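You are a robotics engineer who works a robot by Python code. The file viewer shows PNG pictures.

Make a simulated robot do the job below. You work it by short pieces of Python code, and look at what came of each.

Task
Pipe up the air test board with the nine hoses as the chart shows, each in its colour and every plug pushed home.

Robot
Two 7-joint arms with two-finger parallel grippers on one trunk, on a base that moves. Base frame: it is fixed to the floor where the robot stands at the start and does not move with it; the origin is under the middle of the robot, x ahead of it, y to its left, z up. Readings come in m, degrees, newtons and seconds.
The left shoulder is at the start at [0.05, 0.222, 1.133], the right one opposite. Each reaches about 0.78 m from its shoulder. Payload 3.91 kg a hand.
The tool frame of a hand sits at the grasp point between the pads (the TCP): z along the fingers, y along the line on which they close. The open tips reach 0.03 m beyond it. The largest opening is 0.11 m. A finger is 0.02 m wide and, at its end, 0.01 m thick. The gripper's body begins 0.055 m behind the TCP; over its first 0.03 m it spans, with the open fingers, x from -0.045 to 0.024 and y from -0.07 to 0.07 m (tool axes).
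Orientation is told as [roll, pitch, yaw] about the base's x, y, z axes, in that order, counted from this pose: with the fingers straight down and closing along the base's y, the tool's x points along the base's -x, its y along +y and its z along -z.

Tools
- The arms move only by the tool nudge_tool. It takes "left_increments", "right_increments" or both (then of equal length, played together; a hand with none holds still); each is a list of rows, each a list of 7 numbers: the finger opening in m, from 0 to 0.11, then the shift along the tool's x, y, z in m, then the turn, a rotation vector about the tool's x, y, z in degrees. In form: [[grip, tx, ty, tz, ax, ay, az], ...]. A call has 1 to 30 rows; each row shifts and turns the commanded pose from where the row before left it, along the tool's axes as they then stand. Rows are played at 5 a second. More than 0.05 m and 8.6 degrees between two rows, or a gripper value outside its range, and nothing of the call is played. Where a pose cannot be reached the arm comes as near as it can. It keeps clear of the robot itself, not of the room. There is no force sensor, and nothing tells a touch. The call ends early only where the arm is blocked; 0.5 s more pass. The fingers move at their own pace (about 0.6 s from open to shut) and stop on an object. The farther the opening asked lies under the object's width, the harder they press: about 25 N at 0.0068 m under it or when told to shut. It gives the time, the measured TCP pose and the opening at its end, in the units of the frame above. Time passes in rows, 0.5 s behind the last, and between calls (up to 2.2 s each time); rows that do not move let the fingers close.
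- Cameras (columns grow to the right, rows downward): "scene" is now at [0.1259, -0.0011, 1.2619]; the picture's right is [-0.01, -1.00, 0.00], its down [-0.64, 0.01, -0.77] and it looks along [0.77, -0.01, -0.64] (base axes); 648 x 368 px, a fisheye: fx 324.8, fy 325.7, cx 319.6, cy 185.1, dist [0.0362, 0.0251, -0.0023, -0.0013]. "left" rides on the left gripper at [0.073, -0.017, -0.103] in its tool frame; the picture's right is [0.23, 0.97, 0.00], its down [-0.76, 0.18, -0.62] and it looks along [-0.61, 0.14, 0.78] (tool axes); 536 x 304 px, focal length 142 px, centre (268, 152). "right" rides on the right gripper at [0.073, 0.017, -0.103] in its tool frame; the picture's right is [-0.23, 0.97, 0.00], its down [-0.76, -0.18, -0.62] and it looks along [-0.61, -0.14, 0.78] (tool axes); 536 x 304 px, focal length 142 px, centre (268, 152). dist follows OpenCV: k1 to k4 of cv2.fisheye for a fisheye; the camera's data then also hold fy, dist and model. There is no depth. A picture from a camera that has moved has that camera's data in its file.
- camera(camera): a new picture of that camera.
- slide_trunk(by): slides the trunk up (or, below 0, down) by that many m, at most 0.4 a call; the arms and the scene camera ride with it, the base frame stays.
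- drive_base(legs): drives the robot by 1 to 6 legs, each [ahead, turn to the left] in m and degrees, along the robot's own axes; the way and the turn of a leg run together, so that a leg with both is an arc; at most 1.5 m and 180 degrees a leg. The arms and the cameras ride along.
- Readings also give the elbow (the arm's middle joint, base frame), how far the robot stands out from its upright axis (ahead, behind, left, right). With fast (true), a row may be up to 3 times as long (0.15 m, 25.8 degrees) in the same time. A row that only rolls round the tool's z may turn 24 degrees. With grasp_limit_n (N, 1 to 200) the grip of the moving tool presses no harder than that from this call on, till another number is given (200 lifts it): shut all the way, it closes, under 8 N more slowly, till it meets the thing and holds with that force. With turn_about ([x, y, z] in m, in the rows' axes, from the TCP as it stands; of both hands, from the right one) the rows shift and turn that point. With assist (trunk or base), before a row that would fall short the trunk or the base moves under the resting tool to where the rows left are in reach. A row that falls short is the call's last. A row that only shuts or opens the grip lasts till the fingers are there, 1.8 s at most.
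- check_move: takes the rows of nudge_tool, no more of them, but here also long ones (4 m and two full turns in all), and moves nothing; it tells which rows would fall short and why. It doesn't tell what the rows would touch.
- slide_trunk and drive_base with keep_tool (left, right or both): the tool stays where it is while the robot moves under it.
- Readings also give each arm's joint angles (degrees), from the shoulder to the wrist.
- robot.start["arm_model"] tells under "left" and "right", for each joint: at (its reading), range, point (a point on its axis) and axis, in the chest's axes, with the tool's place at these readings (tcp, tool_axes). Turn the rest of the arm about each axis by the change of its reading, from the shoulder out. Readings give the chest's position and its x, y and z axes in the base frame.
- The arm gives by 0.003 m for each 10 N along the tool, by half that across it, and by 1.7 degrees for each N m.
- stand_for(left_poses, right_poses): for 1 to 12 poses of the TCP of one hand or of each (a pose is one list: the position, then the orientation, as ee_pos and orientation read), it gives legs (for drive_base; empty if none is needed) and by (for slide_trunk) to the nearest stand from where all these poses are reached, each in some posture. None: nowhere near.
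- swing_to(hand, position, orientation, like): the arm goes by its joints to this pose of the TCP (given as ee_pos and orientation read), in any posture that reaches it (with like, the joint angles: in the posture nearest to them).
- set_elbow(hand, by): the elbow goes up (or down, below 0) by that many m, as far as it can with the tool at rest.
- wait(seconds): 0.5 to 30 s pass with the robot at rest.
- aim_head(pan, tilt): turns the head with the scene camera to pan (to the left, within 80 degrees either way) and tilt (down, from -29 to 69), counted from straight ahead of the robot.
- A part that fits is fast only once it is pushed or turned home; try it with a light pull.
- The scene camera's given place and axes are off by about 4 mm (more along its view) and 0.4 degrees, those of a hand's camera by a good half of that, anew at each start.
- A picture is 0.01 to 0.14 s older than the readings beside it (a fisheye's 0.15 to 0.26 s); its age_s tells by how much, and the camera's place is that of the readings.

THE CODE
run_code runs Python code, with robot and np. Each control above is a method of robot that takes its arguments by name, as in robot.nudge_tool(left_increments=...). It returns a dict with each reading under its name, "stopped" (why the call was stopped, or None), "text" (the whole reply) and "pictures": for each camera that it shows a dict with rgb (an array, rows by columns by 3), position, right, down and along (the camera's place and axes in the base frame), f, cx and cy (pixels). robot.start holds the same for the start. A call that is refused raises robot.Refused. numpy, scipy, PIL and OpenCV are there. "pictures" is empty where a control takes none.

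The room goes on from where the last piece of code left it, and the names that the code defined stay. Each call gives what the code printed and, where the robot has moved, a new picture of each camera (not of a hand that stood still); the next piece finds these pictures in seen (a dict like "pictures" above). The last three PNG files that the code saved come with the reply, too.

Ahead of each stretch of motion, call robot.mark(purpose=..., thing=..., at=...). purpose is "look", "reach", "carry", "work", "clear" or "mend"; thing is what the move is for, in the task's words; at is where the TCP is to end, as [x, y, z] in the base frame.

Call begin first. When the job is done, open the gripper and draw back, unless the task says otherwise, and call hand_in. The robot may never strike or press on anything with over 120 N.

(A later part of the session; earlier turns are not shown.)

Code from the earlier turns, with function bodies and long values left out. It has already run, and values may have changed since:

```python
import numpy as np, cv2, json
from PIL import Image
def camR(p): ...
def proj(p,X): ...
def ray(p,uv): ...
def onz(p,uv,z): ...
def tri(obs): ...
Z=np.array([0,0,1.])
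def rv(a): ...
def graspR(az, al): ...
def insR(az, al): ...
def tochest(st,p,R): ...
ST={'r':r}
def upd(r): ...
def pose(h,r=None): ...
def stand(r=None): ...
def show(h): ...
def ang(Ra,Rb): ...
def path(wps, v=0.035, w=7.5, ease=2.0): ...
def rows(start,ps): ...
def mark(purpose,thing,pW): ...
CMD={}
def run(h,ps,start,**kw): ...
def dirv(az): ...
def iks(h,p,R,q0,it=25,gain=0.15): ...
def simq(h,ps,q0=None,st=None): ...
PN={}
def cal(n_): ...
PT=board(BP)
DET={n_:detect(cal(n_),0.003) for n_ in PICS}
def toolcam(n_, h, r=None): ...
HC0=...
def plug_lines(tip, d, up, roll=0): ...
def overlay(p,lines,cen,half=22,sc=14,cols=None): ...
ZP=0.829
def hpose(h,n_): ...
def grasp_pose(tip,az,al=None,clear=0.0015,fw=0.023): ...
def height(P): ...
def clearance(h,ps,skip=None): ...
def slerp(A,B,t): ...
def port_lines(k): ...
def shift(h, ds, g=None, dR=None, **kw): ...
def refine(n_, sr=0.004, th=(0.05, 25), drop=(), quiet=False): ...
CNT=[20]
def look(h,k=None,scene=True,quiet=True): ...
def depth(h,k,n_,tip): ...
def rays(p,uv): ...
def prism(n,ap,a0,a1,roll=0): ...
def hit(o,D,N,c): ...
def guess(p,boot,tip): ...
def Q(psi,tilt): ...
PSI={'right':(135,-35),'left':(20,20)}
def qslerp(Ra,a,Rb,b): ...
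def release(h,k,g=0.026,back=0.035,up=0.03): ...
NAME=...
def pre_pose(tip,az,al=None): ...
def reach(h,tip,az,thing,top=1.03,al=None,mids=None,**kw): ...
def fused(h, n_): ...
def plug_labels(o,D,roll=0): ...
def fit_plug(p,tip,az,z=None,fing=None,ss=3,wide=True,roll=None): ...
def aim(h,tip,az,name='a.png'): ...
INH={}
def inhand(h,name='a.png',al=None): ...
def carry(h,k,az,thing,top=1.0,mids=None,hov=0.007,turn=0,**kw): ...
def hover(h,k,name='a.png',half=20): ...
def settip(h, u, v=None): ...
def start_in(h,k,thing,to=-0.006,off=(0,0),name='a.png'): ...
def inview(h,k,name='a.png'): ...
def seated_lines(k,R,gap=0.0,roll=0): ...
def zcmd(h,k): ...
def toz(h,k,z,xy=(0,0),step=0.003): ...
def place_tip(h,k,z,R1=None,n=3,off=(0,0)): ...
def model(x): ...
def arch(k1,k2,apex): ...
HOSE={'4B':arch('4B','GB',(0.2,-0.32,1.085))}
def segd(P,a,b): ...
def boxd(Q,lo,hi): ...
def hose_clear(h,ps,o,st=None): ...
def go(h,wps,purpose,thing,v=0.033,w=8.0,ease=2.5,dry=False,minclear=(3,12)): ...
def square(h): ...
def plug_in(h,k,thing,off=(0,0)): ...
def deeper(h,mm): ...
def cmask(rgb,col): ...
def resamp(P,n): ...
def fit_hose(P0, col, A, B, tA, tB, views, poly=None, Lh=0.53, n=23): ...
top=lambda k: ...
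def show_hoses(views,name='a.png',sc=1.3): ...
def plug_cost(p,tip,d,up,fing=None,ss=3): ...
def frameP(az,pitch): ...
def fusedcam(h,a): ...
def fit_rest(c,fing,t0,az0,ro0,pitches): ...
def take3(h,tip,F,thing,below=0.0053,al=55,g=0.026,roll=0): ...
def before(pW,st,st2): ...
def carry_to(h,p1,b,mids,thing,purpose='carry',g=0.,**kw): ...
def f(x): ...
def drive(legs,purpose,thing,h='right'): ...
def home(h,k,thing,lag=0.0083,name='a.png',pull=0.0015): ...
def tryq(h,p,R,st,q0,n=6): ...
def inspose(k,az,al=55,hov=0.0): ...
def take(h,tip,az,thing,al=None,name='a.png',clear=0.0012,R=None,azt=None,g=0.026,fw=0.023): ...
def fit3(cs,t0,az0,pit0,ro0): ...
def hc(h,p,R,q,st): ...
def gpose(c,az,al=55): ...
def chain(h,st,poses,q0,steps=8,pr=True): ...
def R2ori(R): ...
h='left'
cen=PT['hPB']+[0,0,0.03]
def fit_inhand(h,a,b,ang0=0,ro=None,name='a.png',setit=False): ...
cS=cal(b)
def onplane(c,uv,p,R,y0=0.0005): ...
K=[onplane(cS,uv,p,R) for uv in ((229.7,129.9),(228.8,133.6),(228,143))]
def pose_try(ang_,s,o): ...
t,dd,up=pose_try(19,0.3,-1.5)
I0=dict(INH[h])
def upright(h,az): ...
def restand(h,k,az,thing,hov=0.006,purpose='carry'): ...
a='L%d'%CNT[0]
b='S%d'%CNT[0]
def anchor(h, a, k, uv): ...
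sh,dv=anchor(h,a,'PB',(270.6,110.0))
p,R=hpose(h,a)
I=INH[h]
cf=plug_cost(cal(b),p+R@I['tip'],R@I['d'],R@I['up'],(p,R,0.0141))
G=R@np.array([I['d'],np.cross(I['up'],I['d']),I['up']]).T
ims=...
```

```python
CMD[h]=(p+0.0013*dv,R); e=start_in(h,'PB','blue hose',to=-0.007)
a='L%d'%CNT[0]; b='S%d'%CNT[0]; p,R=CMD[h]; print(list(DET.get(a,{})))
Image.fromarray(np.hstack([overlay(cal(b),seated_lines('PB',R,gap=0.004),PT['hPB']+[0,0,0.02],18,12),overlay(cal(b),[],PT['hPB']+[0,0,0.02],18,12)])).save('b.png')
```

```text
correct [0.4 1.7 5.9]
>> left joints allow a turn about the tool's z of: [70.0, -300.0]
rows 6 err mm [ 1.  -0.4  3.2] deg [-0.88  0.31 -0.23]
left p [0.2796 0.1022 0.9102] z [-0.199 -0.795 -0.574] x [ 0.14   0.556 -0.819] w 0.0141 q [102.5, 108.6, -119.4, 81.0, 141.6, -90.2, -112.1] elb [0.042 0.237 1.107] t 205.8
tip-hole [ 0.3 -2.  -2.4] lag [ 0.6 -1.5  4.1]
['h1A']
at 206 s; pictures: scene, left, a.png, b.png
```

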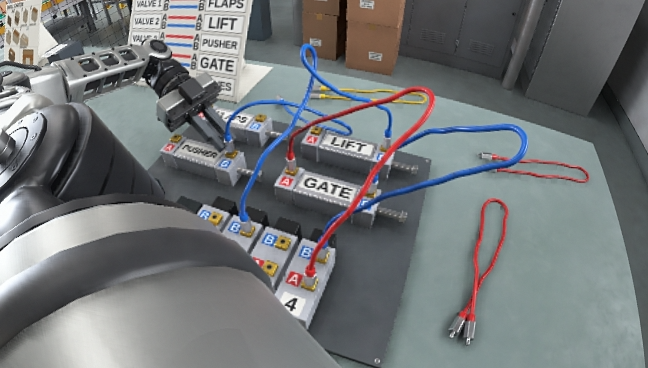

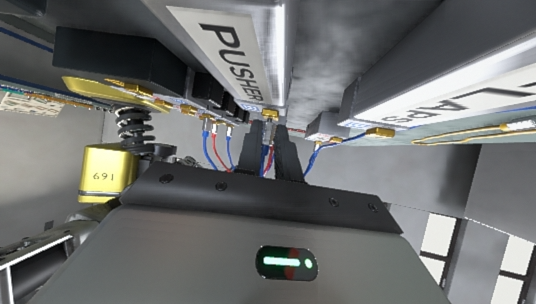

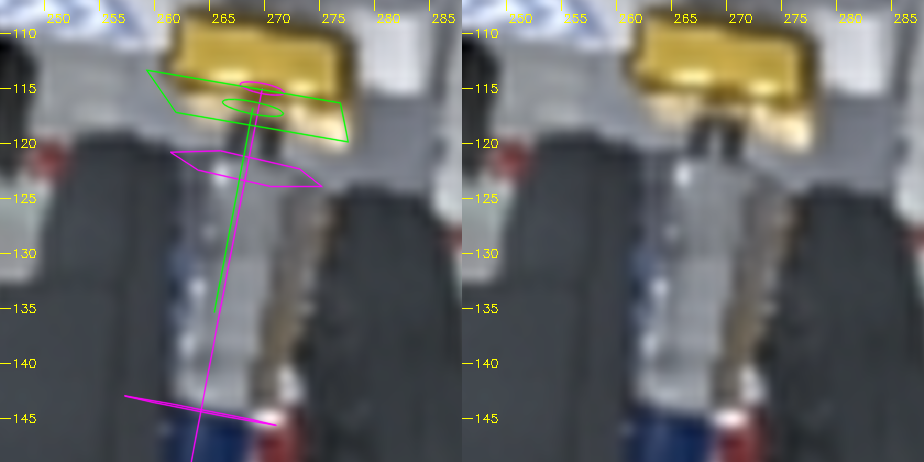

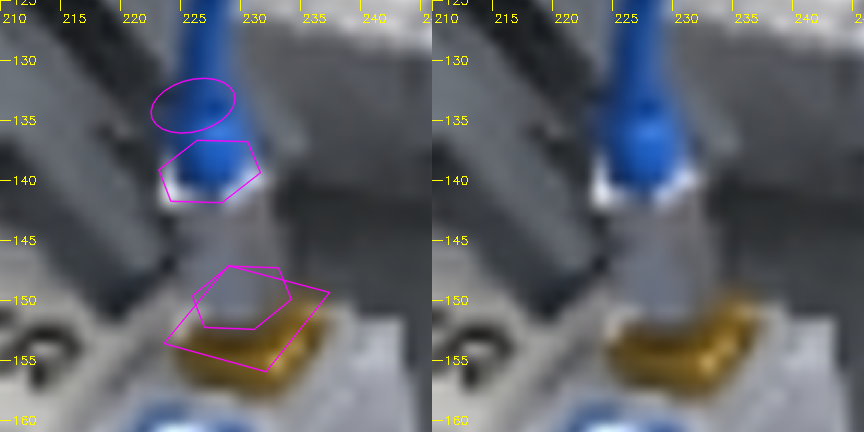

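```python
e=home(h,'PB','blue hose')
a='L%d'%CNT[0]; b='S%d'%CNT[0]; p,R=CMD[h]; print(list(DET.get(a,{})))
Image.fromarray(np.hstack([overlay(cal(b),seated_lines('PB',R),PT['hPB']+[0,0,0.02],18,12),overlay(cal(b),[],PT['hPB']+[0,0,0.02],18,12)])).save('b.png')
```

```text
>> left joints allow a turn about the tool's z of: [70.0, -300.0]
rows 9 err mm [-0.7 -0.9 -2.4] deg [ 0.02  0.2  -0.09]
left p [0.2779 0.1017 0.9051] z [-0.196 -0.786 -0.586] x [ 0.14   0.569 -0.81 ] w 0.0141 q [102.1, 108.9, -119.4, 81.6, 140.9, -89.2, -112.1] elb [0.042 0.238 1.107] t 207.8
no marks
tip-hole [ 0.4 -0.2 -8.7] lag [ 0.6 -0.2 -2.2]
[]
at 208 s; pictures: scene, left, a.png, b.png
```

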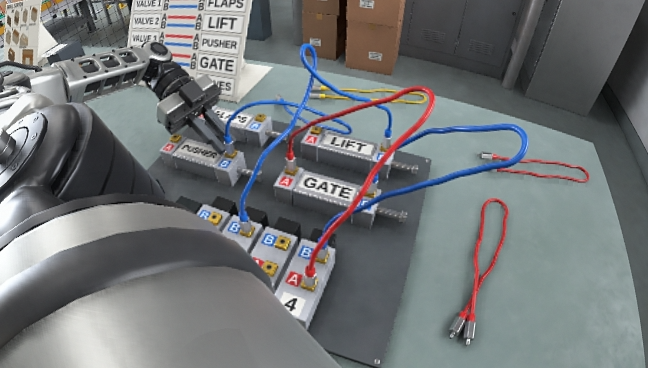

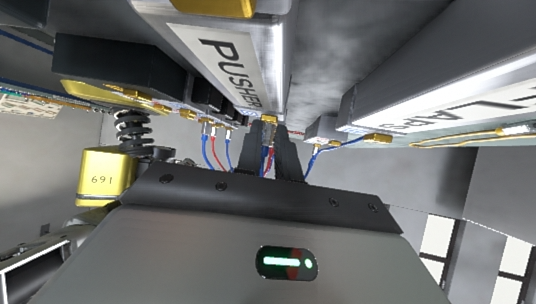

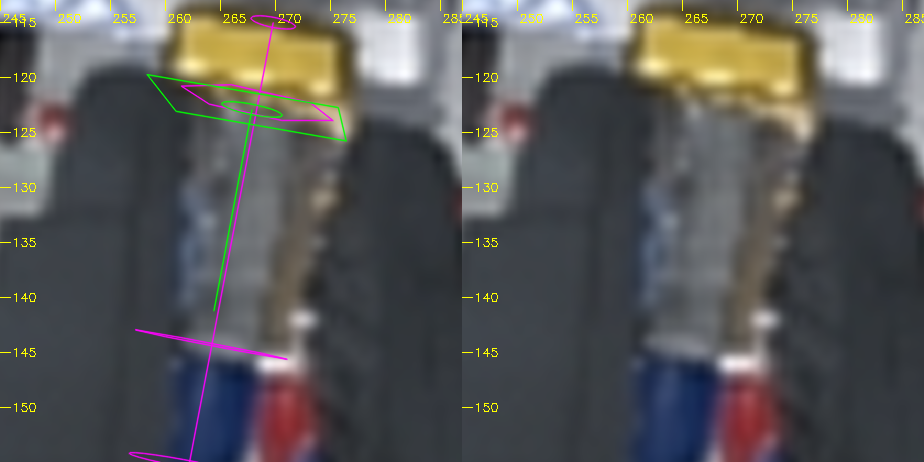

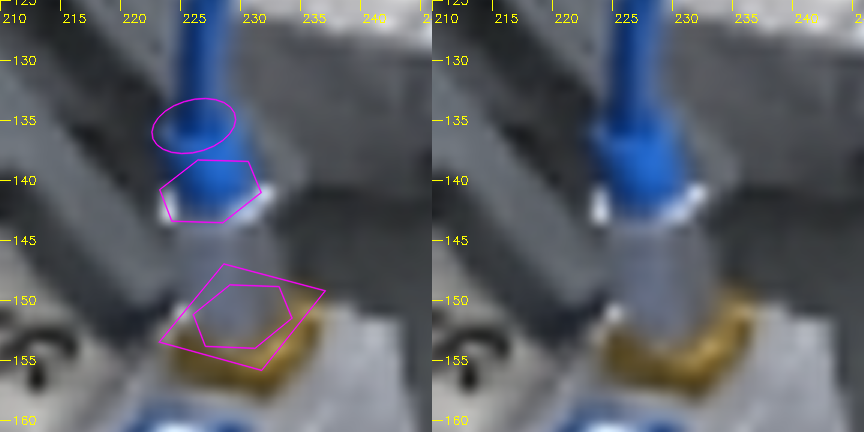

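```python
release(h,'PB',up=0.04); PSI[h]=(76,-54); a,b=look(h); CMD[h]=fused(h,a)[:2]; print(a,b,list(DET.get(a,{})))
Image.fromarray(cv2.resize(cal(b)['rgb'][60:190,170:400],None,fx=5,fy=5,interpolation=cv2.INTER_CUBIC)).save('a.png')
Image.fromarray(cv2.resize(cal(a)['rgb'][40:200,250:536],None,fx=4,fy=4,interpolation=cv2.INTER_CUBIC)).save('b.png')
```

```text
>> left joints allow a turn about the tool's z of: [70.0, -290.0]
rows 5 err mm [ 1.3 -2.1 -2.6] deg [ 0.13  0.23 -0.07]
left p [0.2867 0.128  0.9654] z [-0.196 -0.785 -0.588] x [ 0.14   0.571 -0.809] w 0.0256 q [101.5, 109.5, -106.8, 77.5, 139.0, -100.4, -106.0] elb [0.041 0.237 1.114] t 209.5
L79 S79 ['h2A']
at 210 s; pictures: scene, left, a.png, b.png
```

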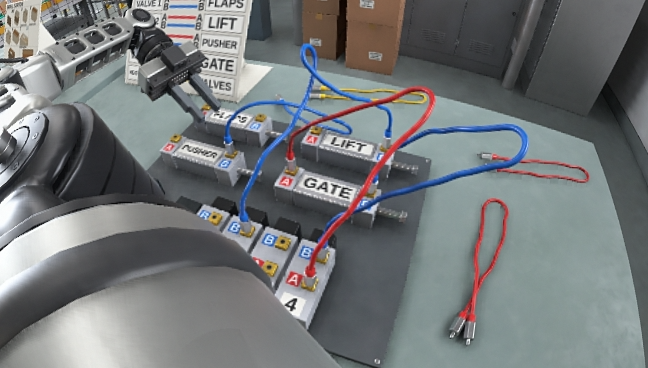

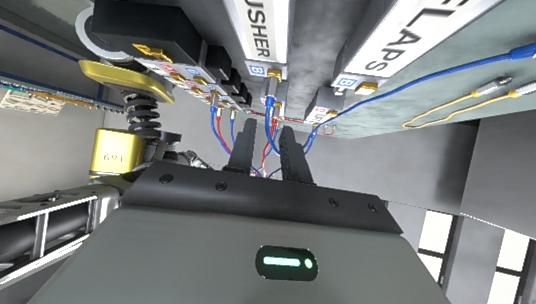

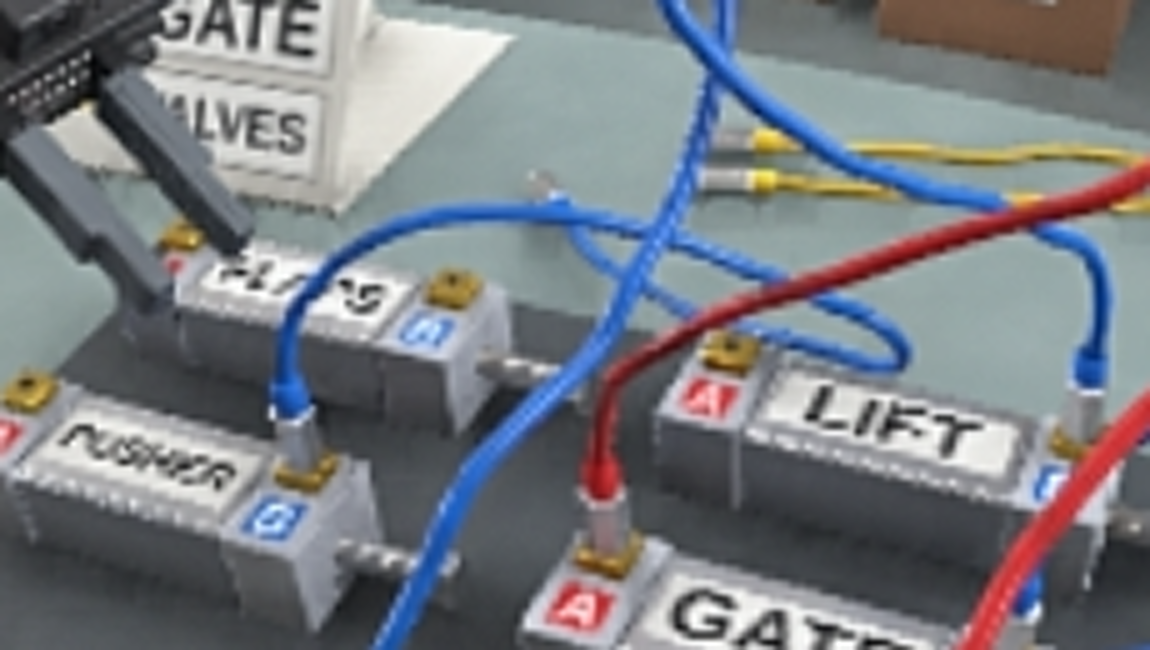

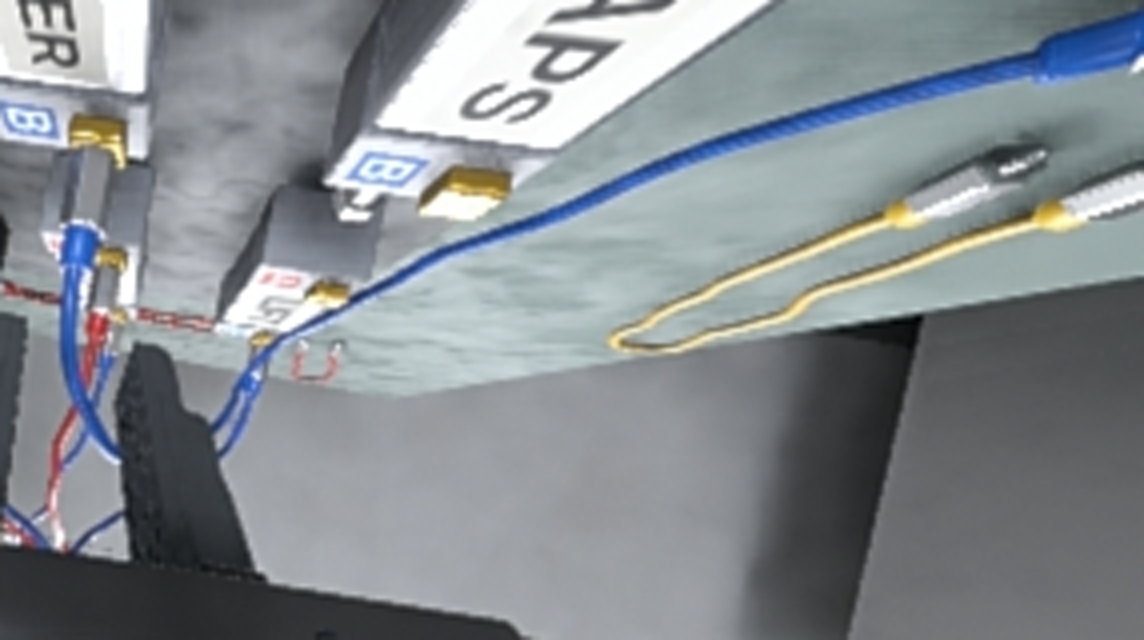

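```python
cL,p_,R_=fusedcam(h,'L79'); cS=cal('S79')
Image.fromarray(np.hstack([overlay(cS,[],onz(cS,(280,99),0.833),16,14),overlay(cal('S75'),[],onz(cS,(280,99),0.833),16,14)])).save('a.png')
B,e=tri([(cS,(282.0,102.0)),(cL,(510,55.5))]); print(B,e)
print(guess(cS,(281,100.5),(275.5,94.5)))
poly=np.array([(227.5,136),(229,122),(240,111),(255,103),(275,101.5),(300,107),(325,115),(345,124),(351,131),(345,133),(325,128),(303,120),(289,112),(283,104)],float)
P0=np.array([top('PB'),(0.28,0.065,0.96),(0.32,0.02,0.965),(0.37,-0.04,0.93),(0.42,-0.09,0.88),(0.45,-0.08,0.855),(0.47,0.0,0.845),(0.49,0.06,0.84),B])
P=fit_hose(P0,'b',top('PB'),B,Z,-dirv(40),[cS,cL],(cS,poly)); HOSE['PB']=P; print(P[::3].round(3).tolist()); show_hoses([cS,cL],'b.png',1.5)
```

```text
[0.5029 0.088  0.8333] [[-0.0, 0.0], [0.0, 0.0]]
(array([0.5374, 0.1256, 0.829 ]), np.float64(51.123889729348726))
[[0.273, 0.075, 0.916], [0.279, 0.058, 0.952], [0.293, 0.027, 0.972], [0.312, -0.008, 0.974], [0.334, -0.038, 0.957], [0.353, -0.067, 0.938], [0.374, -0.093, 0.914], [0.399, -0.101, 0.884], [0.43, -0.091, 0.86], [0.457, -0.066, 0.847], [0.475, -0.03, 0.842], [0.484, 0.01, 0.839], [0.491, 0.05, 0.836], [0.503, 0.088, 0.833]]
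at 210 s; pictures: a.png, b.png
```

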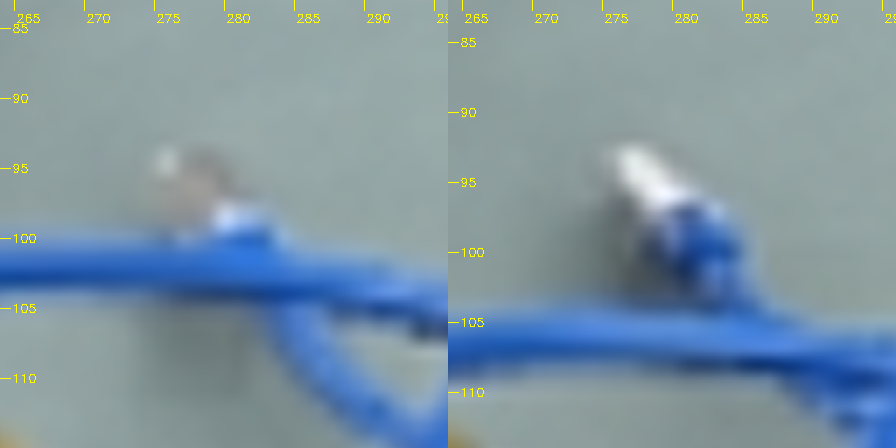

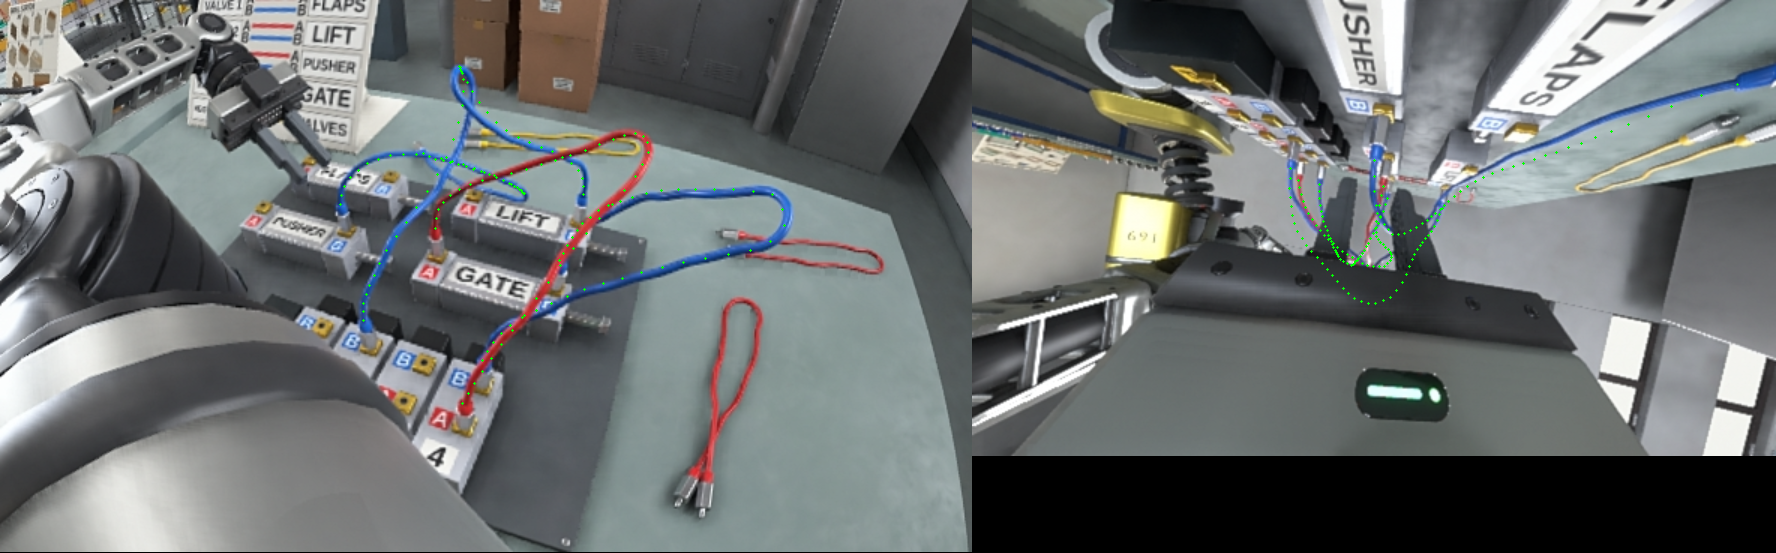

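```python
tip2=np.array([0.534,0.119,0.8285]); azp=47; azt=68
tipv=tip2-0.024*dirv(azp)+0.024*dirv(azt); tipv[2]=ZP
gP,gR=grasp_pose(tipv,azt,48); print(clearance(h,[(gP,gR,0)]).ravel())
ok=reach(h,tipv,azt,'blue hose',al=48,mids=[((0.34,0.135,0.995),0.2),((0.46,0.095,0.975),0.75)])
if ok:
    a,b=look(h); c,p,R=fusedcam(h,a); CMD[h]=(p,R); print(a,b,list(DET.get(a,{})))
    out=fit_rest(c,(p,R,ST['r'][h+'_gripper_width']),tip2,azp,20,(0,5,10,15))
    ims=[overlay(c,plug_lines(o[1],o[2][:,0],o[2][:,2],-o[3]),o[1]-0.025*o[2][:,0],24,9) for o in (out[0],out[1],out[2])]+[overlay(c,[],out[2][1]-0.025*out[2][2][:,0],24,9)]
    Image.fromarray(np.hstack(ims)).save('a.png')
```

```text
[ 1 22]
rows 16 clear [42 38] [15 15] sim end [ 81.  62. -99.  76.  45. -92. -64.] max err 0.0002
to hoses: hand [40, 61, 83, 107, 97, 89, 75, 36] arm [160, 159, 156, 151, 145, 117, 67, 36]
>> left joints allow a turn about the tool's z of: [110.0, -300.0]
rows 16 err mm [ 1.6 -1.  -0.7] deg [-0.39  0.38 -0.23]
left p [0.5054 0.0663 0.8909] z [ 0.277  0.683 -0.676] x [0.258 0.624 0.737] w 0.0256 q [84.9, 61.8, -104.7, 75.6, 48.2, -90.2, -63.5] elb [0.232 0.098 1.116] t 213.1
L80 S80 ['hFA', 'lFA', 'hFB', 'lFB']
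0 9.46 [0.5349 0.118  0.83  ] 45.7 6
5 9.61 [0.5326 0.1189 0.8293] 48.1 18
10 9.68 [0.5322 0.1182 0.8286] 48.3 17
15 9.53 [0.5322 0.1158 0.8279] 46.9 7
at 213 s; pictures: scene, left, a.png
```

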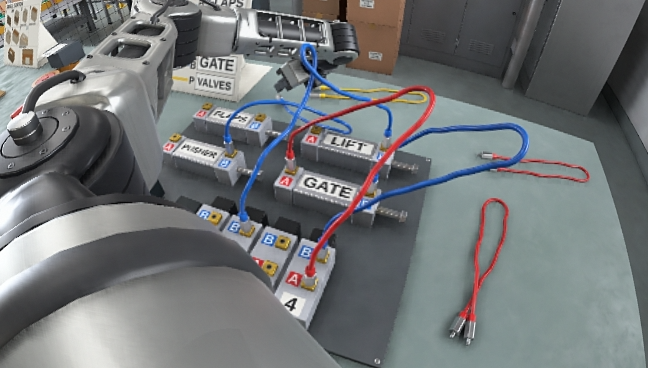

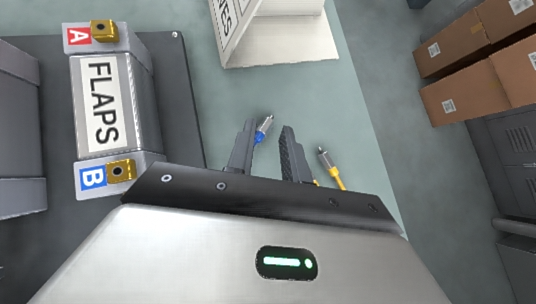

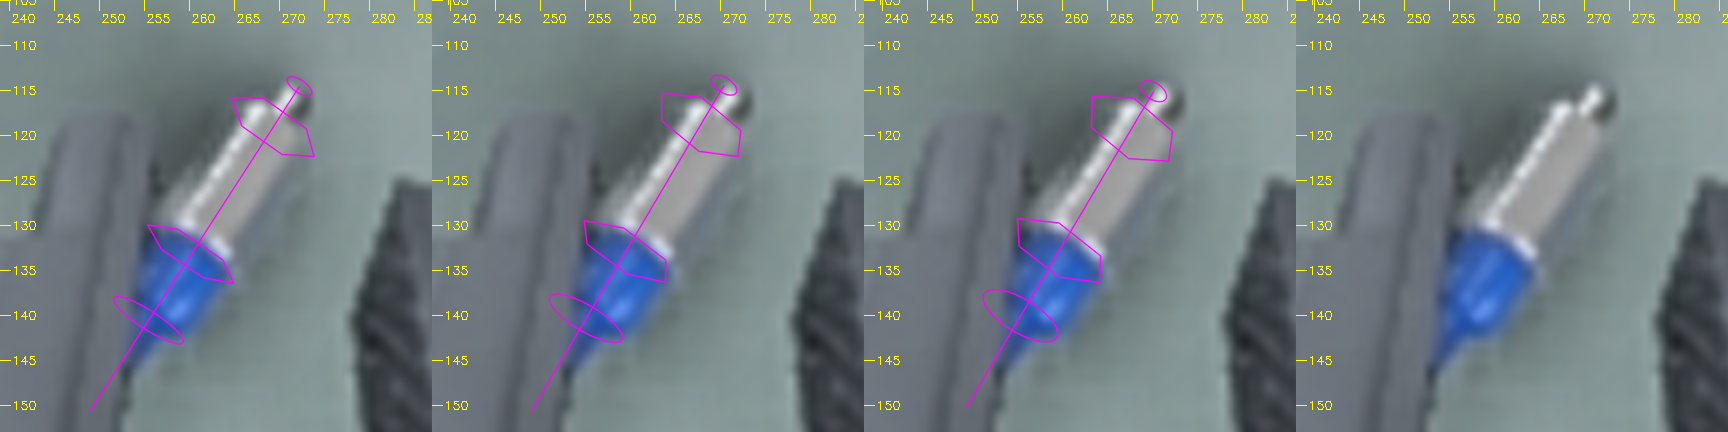

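```python
t=np.array([0.5342,0.1172,0.8288]); F1=frameP(47,6); F2=frameP(67,6); tv=t-0.024*F1[:,0]+0.024*F2[:,0]
gR=F2@graspR(0,55); gP=tv-0.023*F2[:,0]-0.0078*F2[:,2]-gR@[-0.01,0,0.03]; print(clearance(h,[(gP,gR,0)]).ravel())
take3(h,tv,F2,'blue hose',below=0.0078,g=0.029,roll=10)
```

```text
[ 1 20]
>> left joints allow a turn about the tool's z of: [110.0, -240.0]
rows 8 err mm [-0.2  2.1 -0.5] deg [ 0.02 -0.22  0.42]
left p [0.5115 0.0872 0.8502] z [ 0.292  0.697 -0.655] x [0.249 0.606 0.756] w 0.0124 q [79.3, 60.5, -105.8, 70.4, 45.9, -83.4, -61.5] elb [0.233 0.095 1.099] t 215.0
in hand [ 8.7  0.6 43. ] [0.571 0.    0.821] corner 0.7
at 215 s; pictures: scene, left, a.png
```

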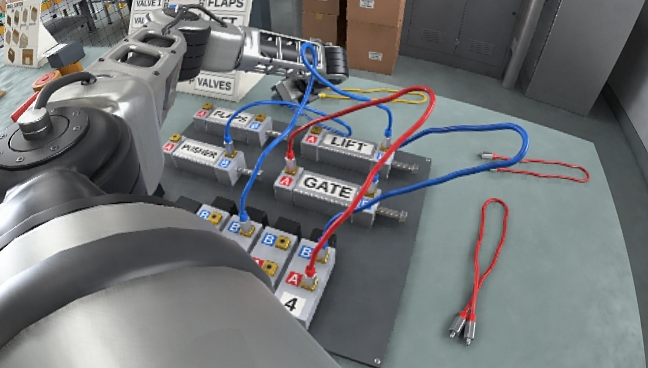

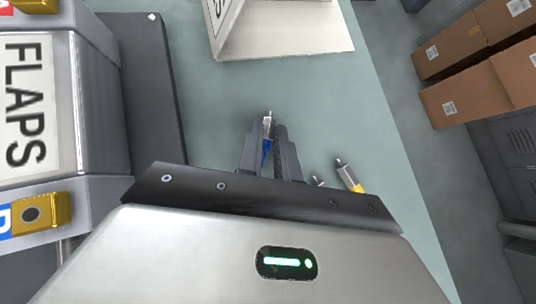

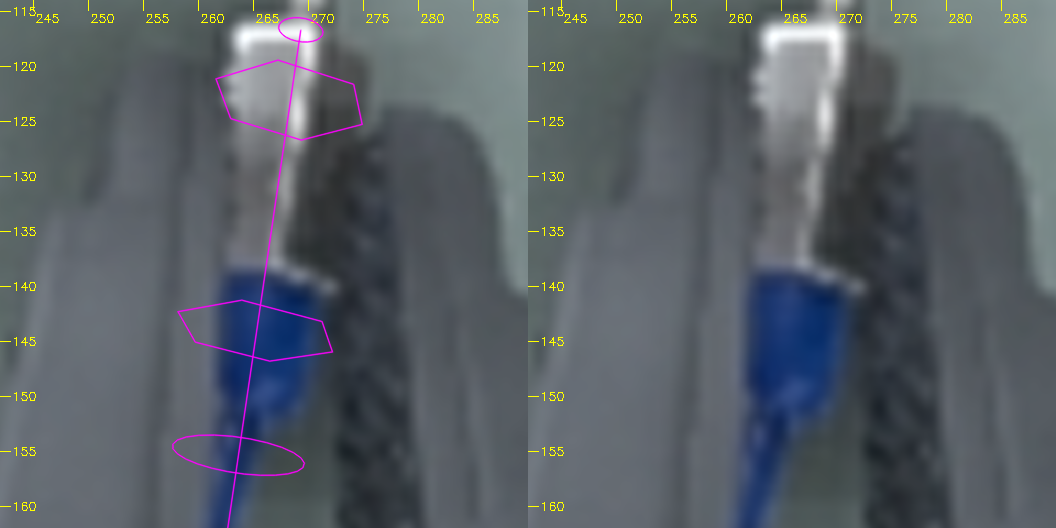

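```python
INH[h]['tip']=INH[h]['tip']+0.0038*INH[h]['d']; INH[h]['roll']=30; print(proj(toolcam(None,h),INH[h]['tip']))
HP=HOSE.pop('PB',None)
def dryq(h,p1,b,mids,g=0.,v=0.028):
    p0,R0_=CMD[h]; R1=graspR(*b); f=qslerp(R0_,PSI[h],R1,b); wps=[(p0,R0_,g)]+[(np.array(m,float),f(t),g) for m,t in mids]+[(np.array(p1,float),R1,g)]
    ps=path(wps,v=v,w=8,ease=2.5); o=simq(h,ps); print([x[0].round(0).astype(int).tolist() for x in o[::4]+[o[-1]]],round(max(e for _,e in o),4)); return ps,o
for hp,b_ in (((0.20,0.06,1.07),(105,-20)),((0.20,0.06,1.09),(105,-10))):
    M=[((0.51,0.09,0.92),0.05),((0.45,0.12,1.04),0.5),((0.33,0.12,1.09),0.82)]
    ps,o=dryq(h,hp,b_,M); carry_to(h,hp,b_,M,'blue hose',dry=True,v=0.028)
    q=o[-1][0]
    for t in np.linspace(0,1,7): s=stand()+[0,0,57*t,0]; q,e=iks(h,*tochest(s,*ps[-1][:2]),q); print(round(s[2]),q.round(0),round(e,4))
```

```text
[269.7449 113.6441]
[[79, 61, -104, 71, 45, -84, -63], [88, 69, -95, 77, 51, -94, -71], [100, 81, -85, 79, 71, -104, -72], [92, 96, -64, 92, 92, -112, -59], [95, 115, -65, 112, 112, -106, -47], [99, 125, -68, 128, 119, -101, -38], [99, 125, -68, 128, 119, -101, -38]] 0.0002
rows 21 clear [ 6 25] [0 0] sim end [  99.  125.  -68.  128.  119. -101.  -38.] max err 0.0002
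to hoses: hand [80, 81, 97, 113, 135, 137, 146, 158, 150, 129, 112] arm [45, 49, 71, 115, 138, 146, 153, 159, 161, 161, 161]
NOT RUN: every row is in reach
-27 [  99.  125.  -68.  128.  119. -101.  -38.] 0.0
-18 [ 97. 108. -70. 125. 117. -97. -34.] 0.0
-8 [ 97.  92. -72. 121. 115. -95. -33.] 0.0
1 [ 97.  76. -75. 114. 113. -93. -33.] 0.0
11 [ 98.  60. -78. 107. 112. -91. -36.] 0.0
20 [ 99.  45. -80.  97. 112. -90. -40.] 0.0
30 [ 99.  31. -82.  87. 112. -90. -45.] 0.0
[[79, 61, -104, 71, 45, -84, -63], [88, 69, -95, 77, 50, -95, -71], [101, 80, -85, 81, 70, -108, -70], [167, 87, -144, 89, 89, -112, -56], [86, 115, -57, 118, 111, -109, -40], [90, 119, -56, 127, 118, -108, -32]] 0.0692
rows 20 clear [ 6 25] [0 0] sim end [  90.  119.  -56.  127.  118. -108.  -32.] max err 0.0692
to hoses: hand [80, 81, 98, 111, 130, 132, 141, 148, 141, 126] arm [45, 49, 71, 115, 138, 148, 150, 160, 161, 161]
NOT RUN: every row is in reach
-27 [  90.  119.  -56.  127.  118. -108.  -32.] 0.0001
-18 [  88.  101.  -56.  124.  115. -107.  -27.] 0.0
-8 [  90.   83.  -59.  119.  111. -108.  -25.] 0.0
1 [  93.   68.  -64.  113.  108. -107.  -26.] 0.0001
11 [  97.   53.  -71.  104.  106. -104.  -30.] 0.0002
20 [ 100.   39.  -76.   95.  106. -101.  -35.] 0.0002
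30 [102.  25. -80.  84. 107. -99. -42.] 0.0001
at 215 s; pictures: scene
```

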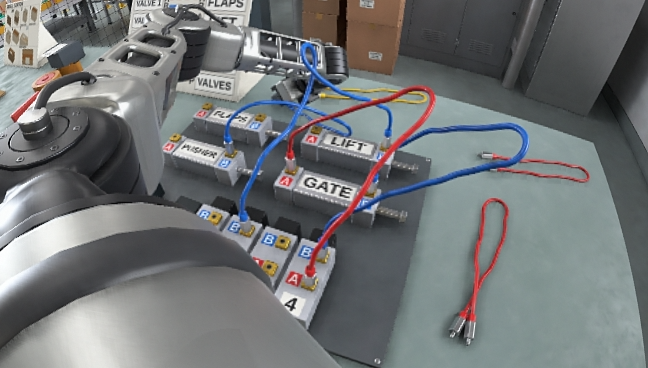

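```python
M=[((0.51,0.09,0.915),0.05),((0.45,0.12,1.015),0.5),((0.33,0.125,1.06),0.82)]; hp,b_=(0.20,0.07,1.06),(105,-22)
ps,o=dryq(h,hp,b_,M); carry_to(h,hp,b_,M,'blue hose to valve 3 B',v=0.028)
```

```text
[[79, 61, -104, 71, 45, -84, -63], [88, 70, -94, 78, 53, -94, -71], [98, 84, -84, 82, 76, -101, -70], [102, 102, -77, 97, 96, -107, -59], [100, 121, -73, 117, 112, -102, -48], [101, 128, -71, 127, 118, -100, -42]] 0.0001
rows 20 clear [ 6 25] [0 0] sim end [ 101.  128.  -71.  127.  118. -100.  -42.] max err 0.0001
to hoses: hand [80, 81, 101, 115, 134, 137, 149, 157, 151, 121] arm [45, 50, 77, 123, 141, 150, 156, 161, 161, 161]
>> left joints allow a turn about the tool's z of: [130.0, -240.0]
rows 20 err mm [-4.1 -0.7 -0.1] deg [ 0.31 -0.4   0.34]
left p [0.1959 0.0693 1.0599] z [ 0.105 -0.356 -0.928] x [-0.243  0.896 -0.371] w 0.0124 q [99.4, 128.9, -70.6, 128.0, 118.0, -98.7, -42.3] elb [-0.061  0.242  1.11 ] t 219.5
at 219 s; pictures: scene, left
```

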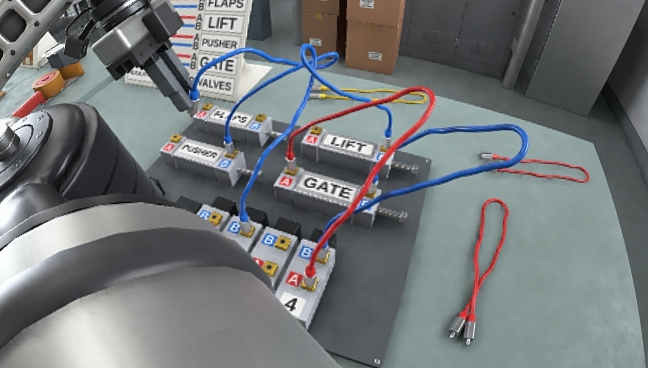

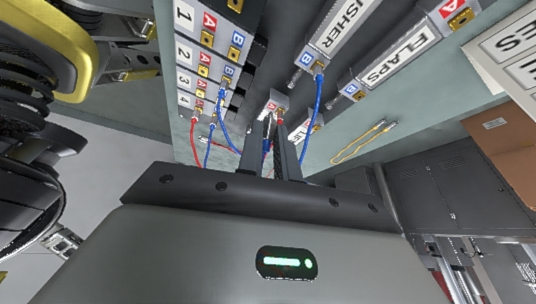

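```python
def drive_keep(legs,purpose,thing,h):
    st=stand(); mark(purpose,thing,CMD[h][0]); r=upd(robot.drive_base(legs=[[float(x) for x in l] for l in legs],keep_tool=h)); s2=stand(); print('stand',s2)
    o='left' if h=='right' else 'right'
    for k in('left','right'): CMD[k]=pose(k)
    PSI[o]=(PSI[o][0]+s2[2]-st[2],PSI[o][1]); show(h); show(o)
drive_keep([[0,58]],'carry','blue hose to valve 3 B','left')
mark('look','board',CMD['left'][0]); r=upd(robot.aim_head(pan=-14,tilt=52))
a,b=look(h); print(a,b,list(DET.get(a,{}))); CMD[h]=fused(h,a)[:2]
I2=fit_inhand(h,a,b,0)
```

```text
stand [-0.1676 -0.2286 29.5991  1.1321]
left p [0.2026 0.0626 1.0595] z [ 0.093 -0.358 -0.929] x [-0.224  0.902 -0.37 ] w 0.0124 q [94.3, 30.6, -76.3, 86.5, 108.8, -91.1, -46.5] elb [-0.068  0.24   1.157] t 228.2
right p [ 0.3713 -0.429   1.1283] z [ 0.082  0.489 -0.869] x [0.153 0.855 0.495] w 0.0274 q [131.1, 90.4, -99.0, 95.4, -66.0, 99.3, -36.9] elb [ 0.143 -0.645  1.139] t 228.2
L82 S82 ['h1A', 'h1B', 'l1B', 'h2A', 'l2A', 'h3A', 'l3A', 'l3B', 'l4B', 'lPB', 'lGA', 'hFB', 'lFB', 'hLA']
tilt 9.7 tip [12.4  1.  48.7] d [0.701 0.    0.713] corner: from tip 29.1 beyond axis 2.8 [ 2.4  2.6 -4.1  0.9 -0.1  0. ] 42.99
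at 230 s; pictures: scene, right, left, a.png
```

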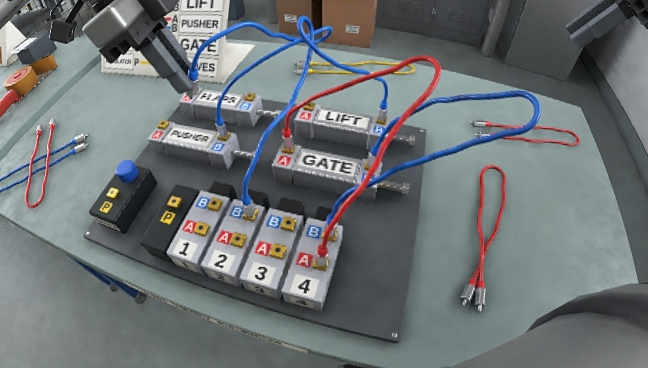

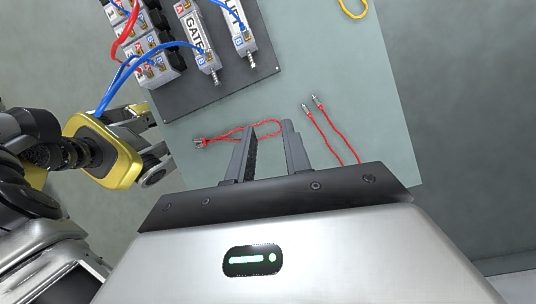

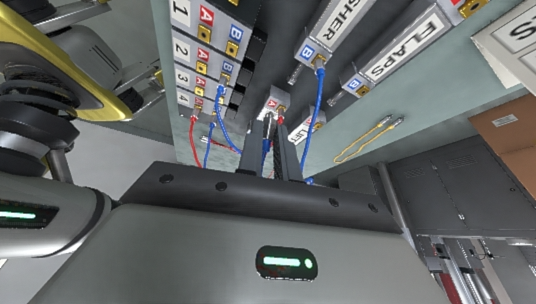

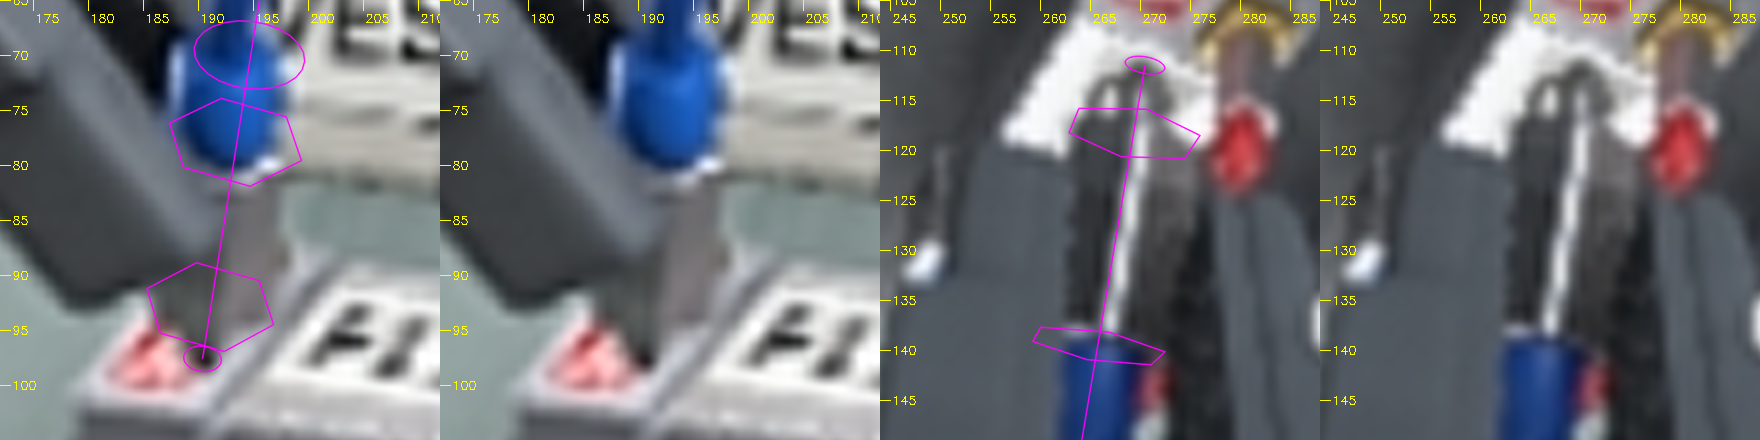

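```python
I=INH[h]; p,R=hpose(h,a); cS=cal(b)
def pose_try(ang_,s,o,y=0.3):
    piv=I['tip']-0.02*I['d']; Rr=rv(np.array([0,1.,0])*np.radians(ang_)); dd=Rr@I['d']; up=Rr@I['up']; return piv+0.02*dd+1e-3*(s*dd+o*up+np.array([0,y,0])),dd,up
def tries(h,a,b,opts,name='a.png'):
    p,R=hpose(h,a); ims=[]; cen=p+R@(I['tip']-0.02*I['d'])
    for o_ in opts:
        t,dd,up=pose_try(*o_); L=plug_lines(p+R@t,R@dd,R@up,-I['roll']); w=ST['r'][h+'_gripper_width']/2
        Fg=[np.array([p+R@[x,s*w,z] for x,z in((-0.01,-0.01),(-0.01,0.03),(0.01,0.03),(0.01,-0.01))]) for s in(1,-1)]
        ims.append(np.vstack([overlay(cal(b),L+Fg,cen,22,10,[(255,0,255)]*5+[(0,255,255)]*2),overlay(cal(a),L,cen,27.5,8)[:440,:440]]))
    Image.fromarray(np.hstack(ims)).save(name)
tries(h,a,b,[(0,0,0),(3,1,-1.5),(6,1.5,-2.5),(6,1.5,-1)])
```

```text
at 230 s; pictures: a.png
```

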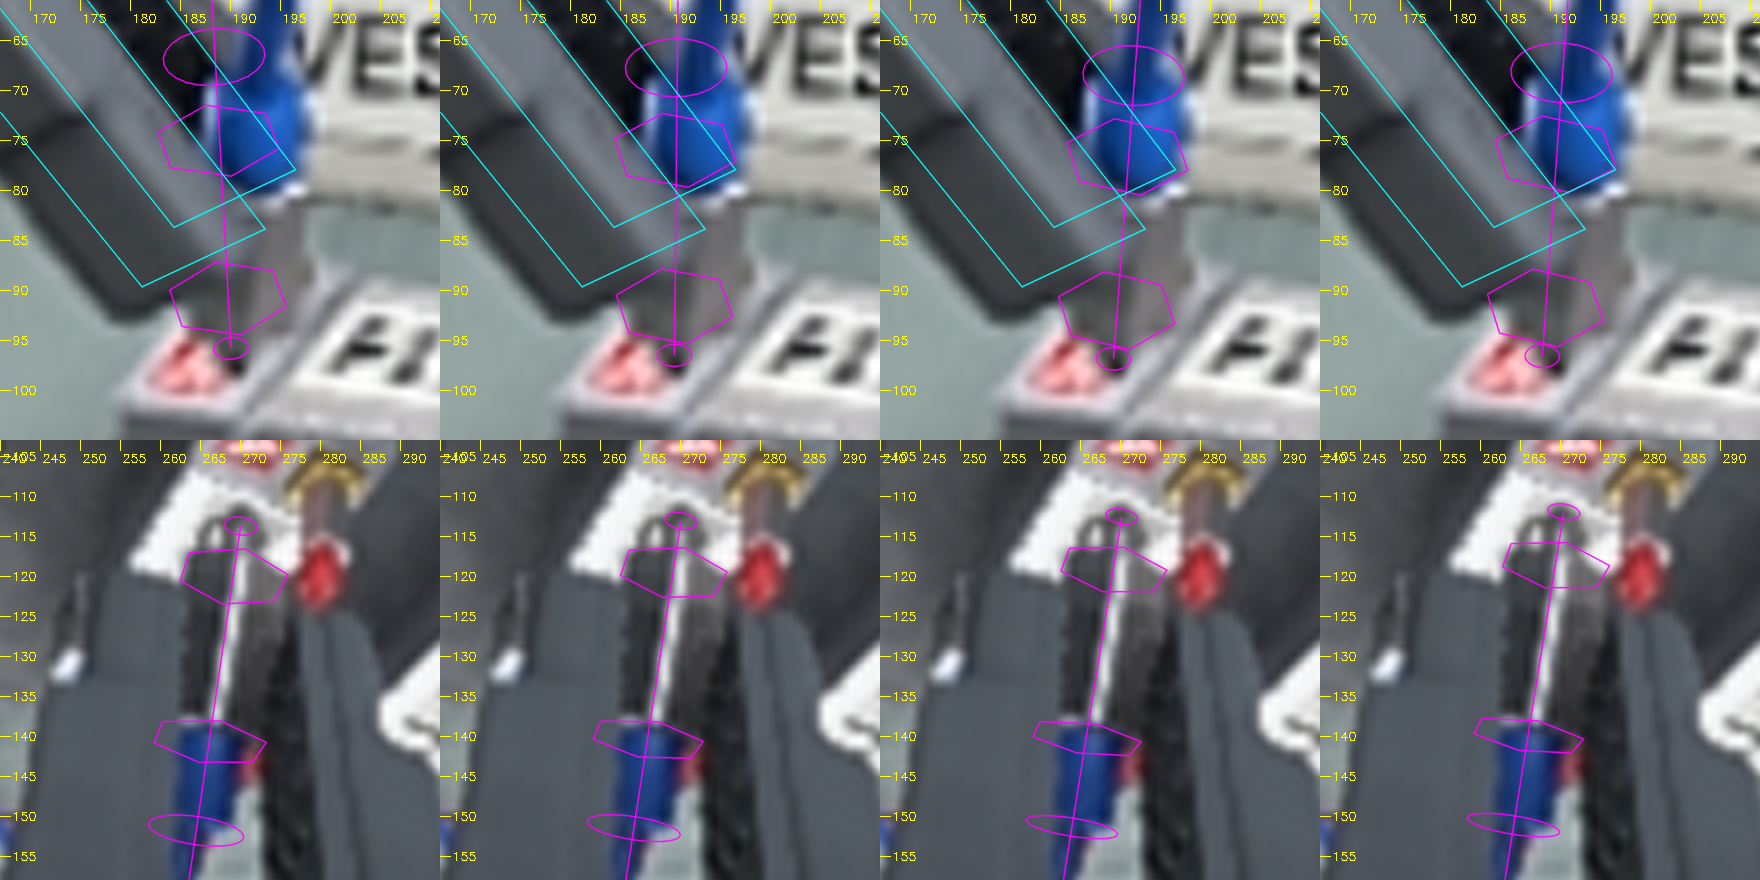

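```python
t,dd,up=pose_try(7,1.8,-3.2); INH[h]=dict(I,tip=t,d=dd,up=up); print(t*1e3,PSI[h])
PSI[h]=(105,-22)
def carry2(h,k,az,thing,mids,hov=0.007,al=55,turn=0,**kw):
    p0,R0_=CMD[h]; ps_=PSI[h]; PSI[h]=(ps_[0],al); R1=upright(h,az); PSI[h]=ps_; p1=PT['h'+k]+[0,0,hov]-R1@INH[h]['tip']; b=(az+180+turn,al-90); f=qslerp(R0_,ps_,R1,b)
    wps=[(p0,R0_,0.)]+[(np.array(m,float),f(t),0.) for m,t in mids]+[(p1,R1,0.)]; print('end',p1)
    kw.setdefault('v',0.026)
    if kw.get('dry'): o=simq(h,path(wps,v=kw['v'],w=8,ease=3)); print([x[0].round(0).astype(int).tolist() for x in o[::4]+[o[-1]]])
    ok=go(h,wps,'carry',thing+' to '+NAME[k],ease=3,**kw)
    if ok: PSI[h]=b; return hover(h,k)
M=[((0.135,0.01,1.06),0.45),((0.10,-0.06,1.035),0.85),((0.108,-0.079,0.97),0.98)]
carry2(h,'3B',-16,'blue hose',M,dry=True)
```

```text
[11.5785  0.8839 48.1255] (105, -22)
end [ 0.1184 -0.0821  0.9305]
[[95, 32, -78, 88, 110, -89, -45], [99, 45, -82, 118, 104, -70, -8], [101, 38, -87, 141, 71, -66, 55], [83, 30, -96, 141, 40, -73, 72], [81, 30, -98, 139, 36, -72, 72]]
rows 15 clear [21 72] [14 14] sim end [ 81.  30. -98. 139.  36. -72.  72.] max err 0.0105
to hoses: hand [108, 87, 61, 43, 26, 11, 22, 24] arm [222, 228, 228, 215, 196, 158, 136, 126]
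NOT RUN: every row is in reach
at 230 s; pictures: scene
```

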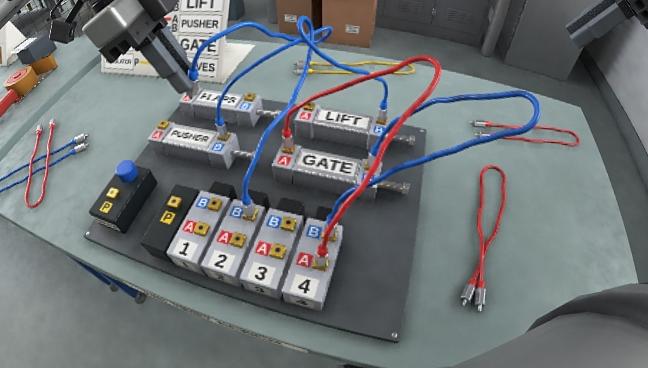

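```python
M=[((0.14,0.01,1.06),0.42),((0.11,-0.058,1.03),0.82),((0.113,-0.078,0.97),0.98)]
carry2(h,'3B',-20,'blue hose',M,v=0.022)
```

```text
end [ 0.1189 -0.0805  0.9305]
rows 16 clear [21 72] [15 15] sim end [ 83.  32. -99. 139.  38. -66.  68.] max err 0.0025
to hoses: hand [108, 88, 62, 42, 22, 5, 16, 22] arm [222, 226, 227, 213, 195, 168, 142, 126]
>> left joints allow a turn about the tool's z of: [330.0, -170.0]
rows 16 err mm [-1.2  0.3 -0.3] deg [0.18 0.07 0.08]
left p [ 0.1177 -0.0802  0.9302] z [ 0.626 -0.225 -0.747] x [-0.701  0.256 -0.665] w 0.0124 q [77.7, 32.0, -94.2, 139.2, 38.2, -70.2, 64.3] elb [-0.081  0.238  1.07 ] t 233.6
marks ['h1A', 'l1A', 'h1B', 'l1B', 'h2A', 'l2A', 'l2B', 'h3A', 'l3A', 'h3B', 'l3B', 'l4A', 'lGA']
tip-hole mm [-0.9 -0.3  6.4] axis [-0.001  0.004 -1.   ] hole px resid [0.09 0.  ]
at 234 s; pictures: scene, left, a.png
```

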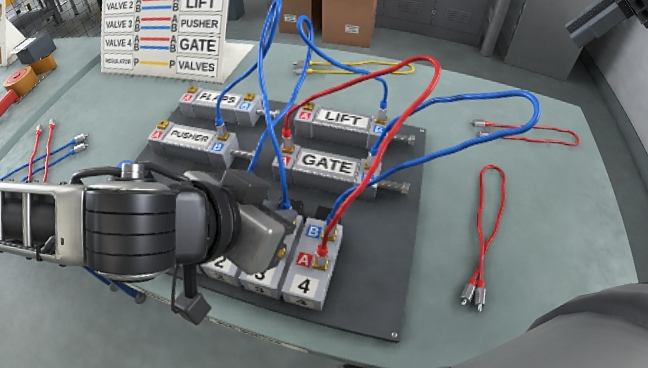

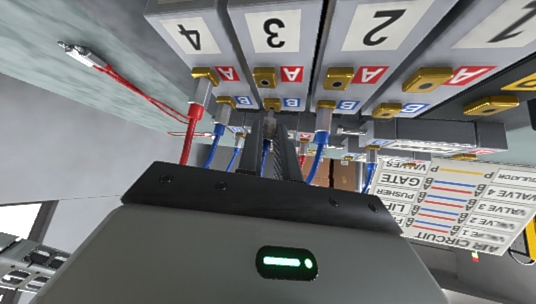

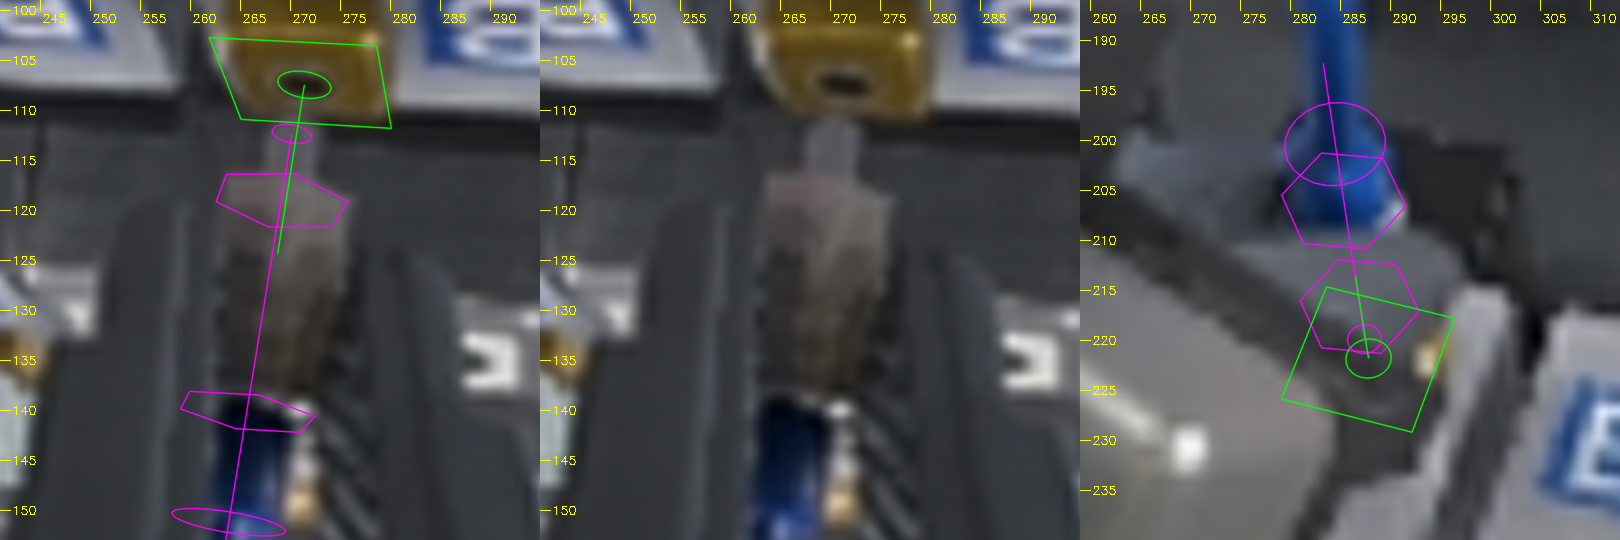

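```python
plug_in(h,'3B','blue hose')
```

```text
correct [-0.9 -0.3  6.4]
>> left joints allow a turn about the tool's z of: [330.0, -170.0]
rows 6 err mm [0.5 0.8 4.1] deg [-0.21 -0.44 -0.17]
left p [ 0.1194 -0.0798  0.9202] z [ 0.631 -0.229 -0.741] x [-0.695  0.256 -0.672] w 0.0124 q [76.5, 32.3, -96.2, 138.4, 35.0, -68.5, 64.5] elb [-0.084  0.237  1.068] t 235.3
tip-hole [ 0.5  0.1 -1.2] lag [0.2 0.2 6.1]
DID NOT ENTER
at 235 s; pictures: scene, left, a.png
```

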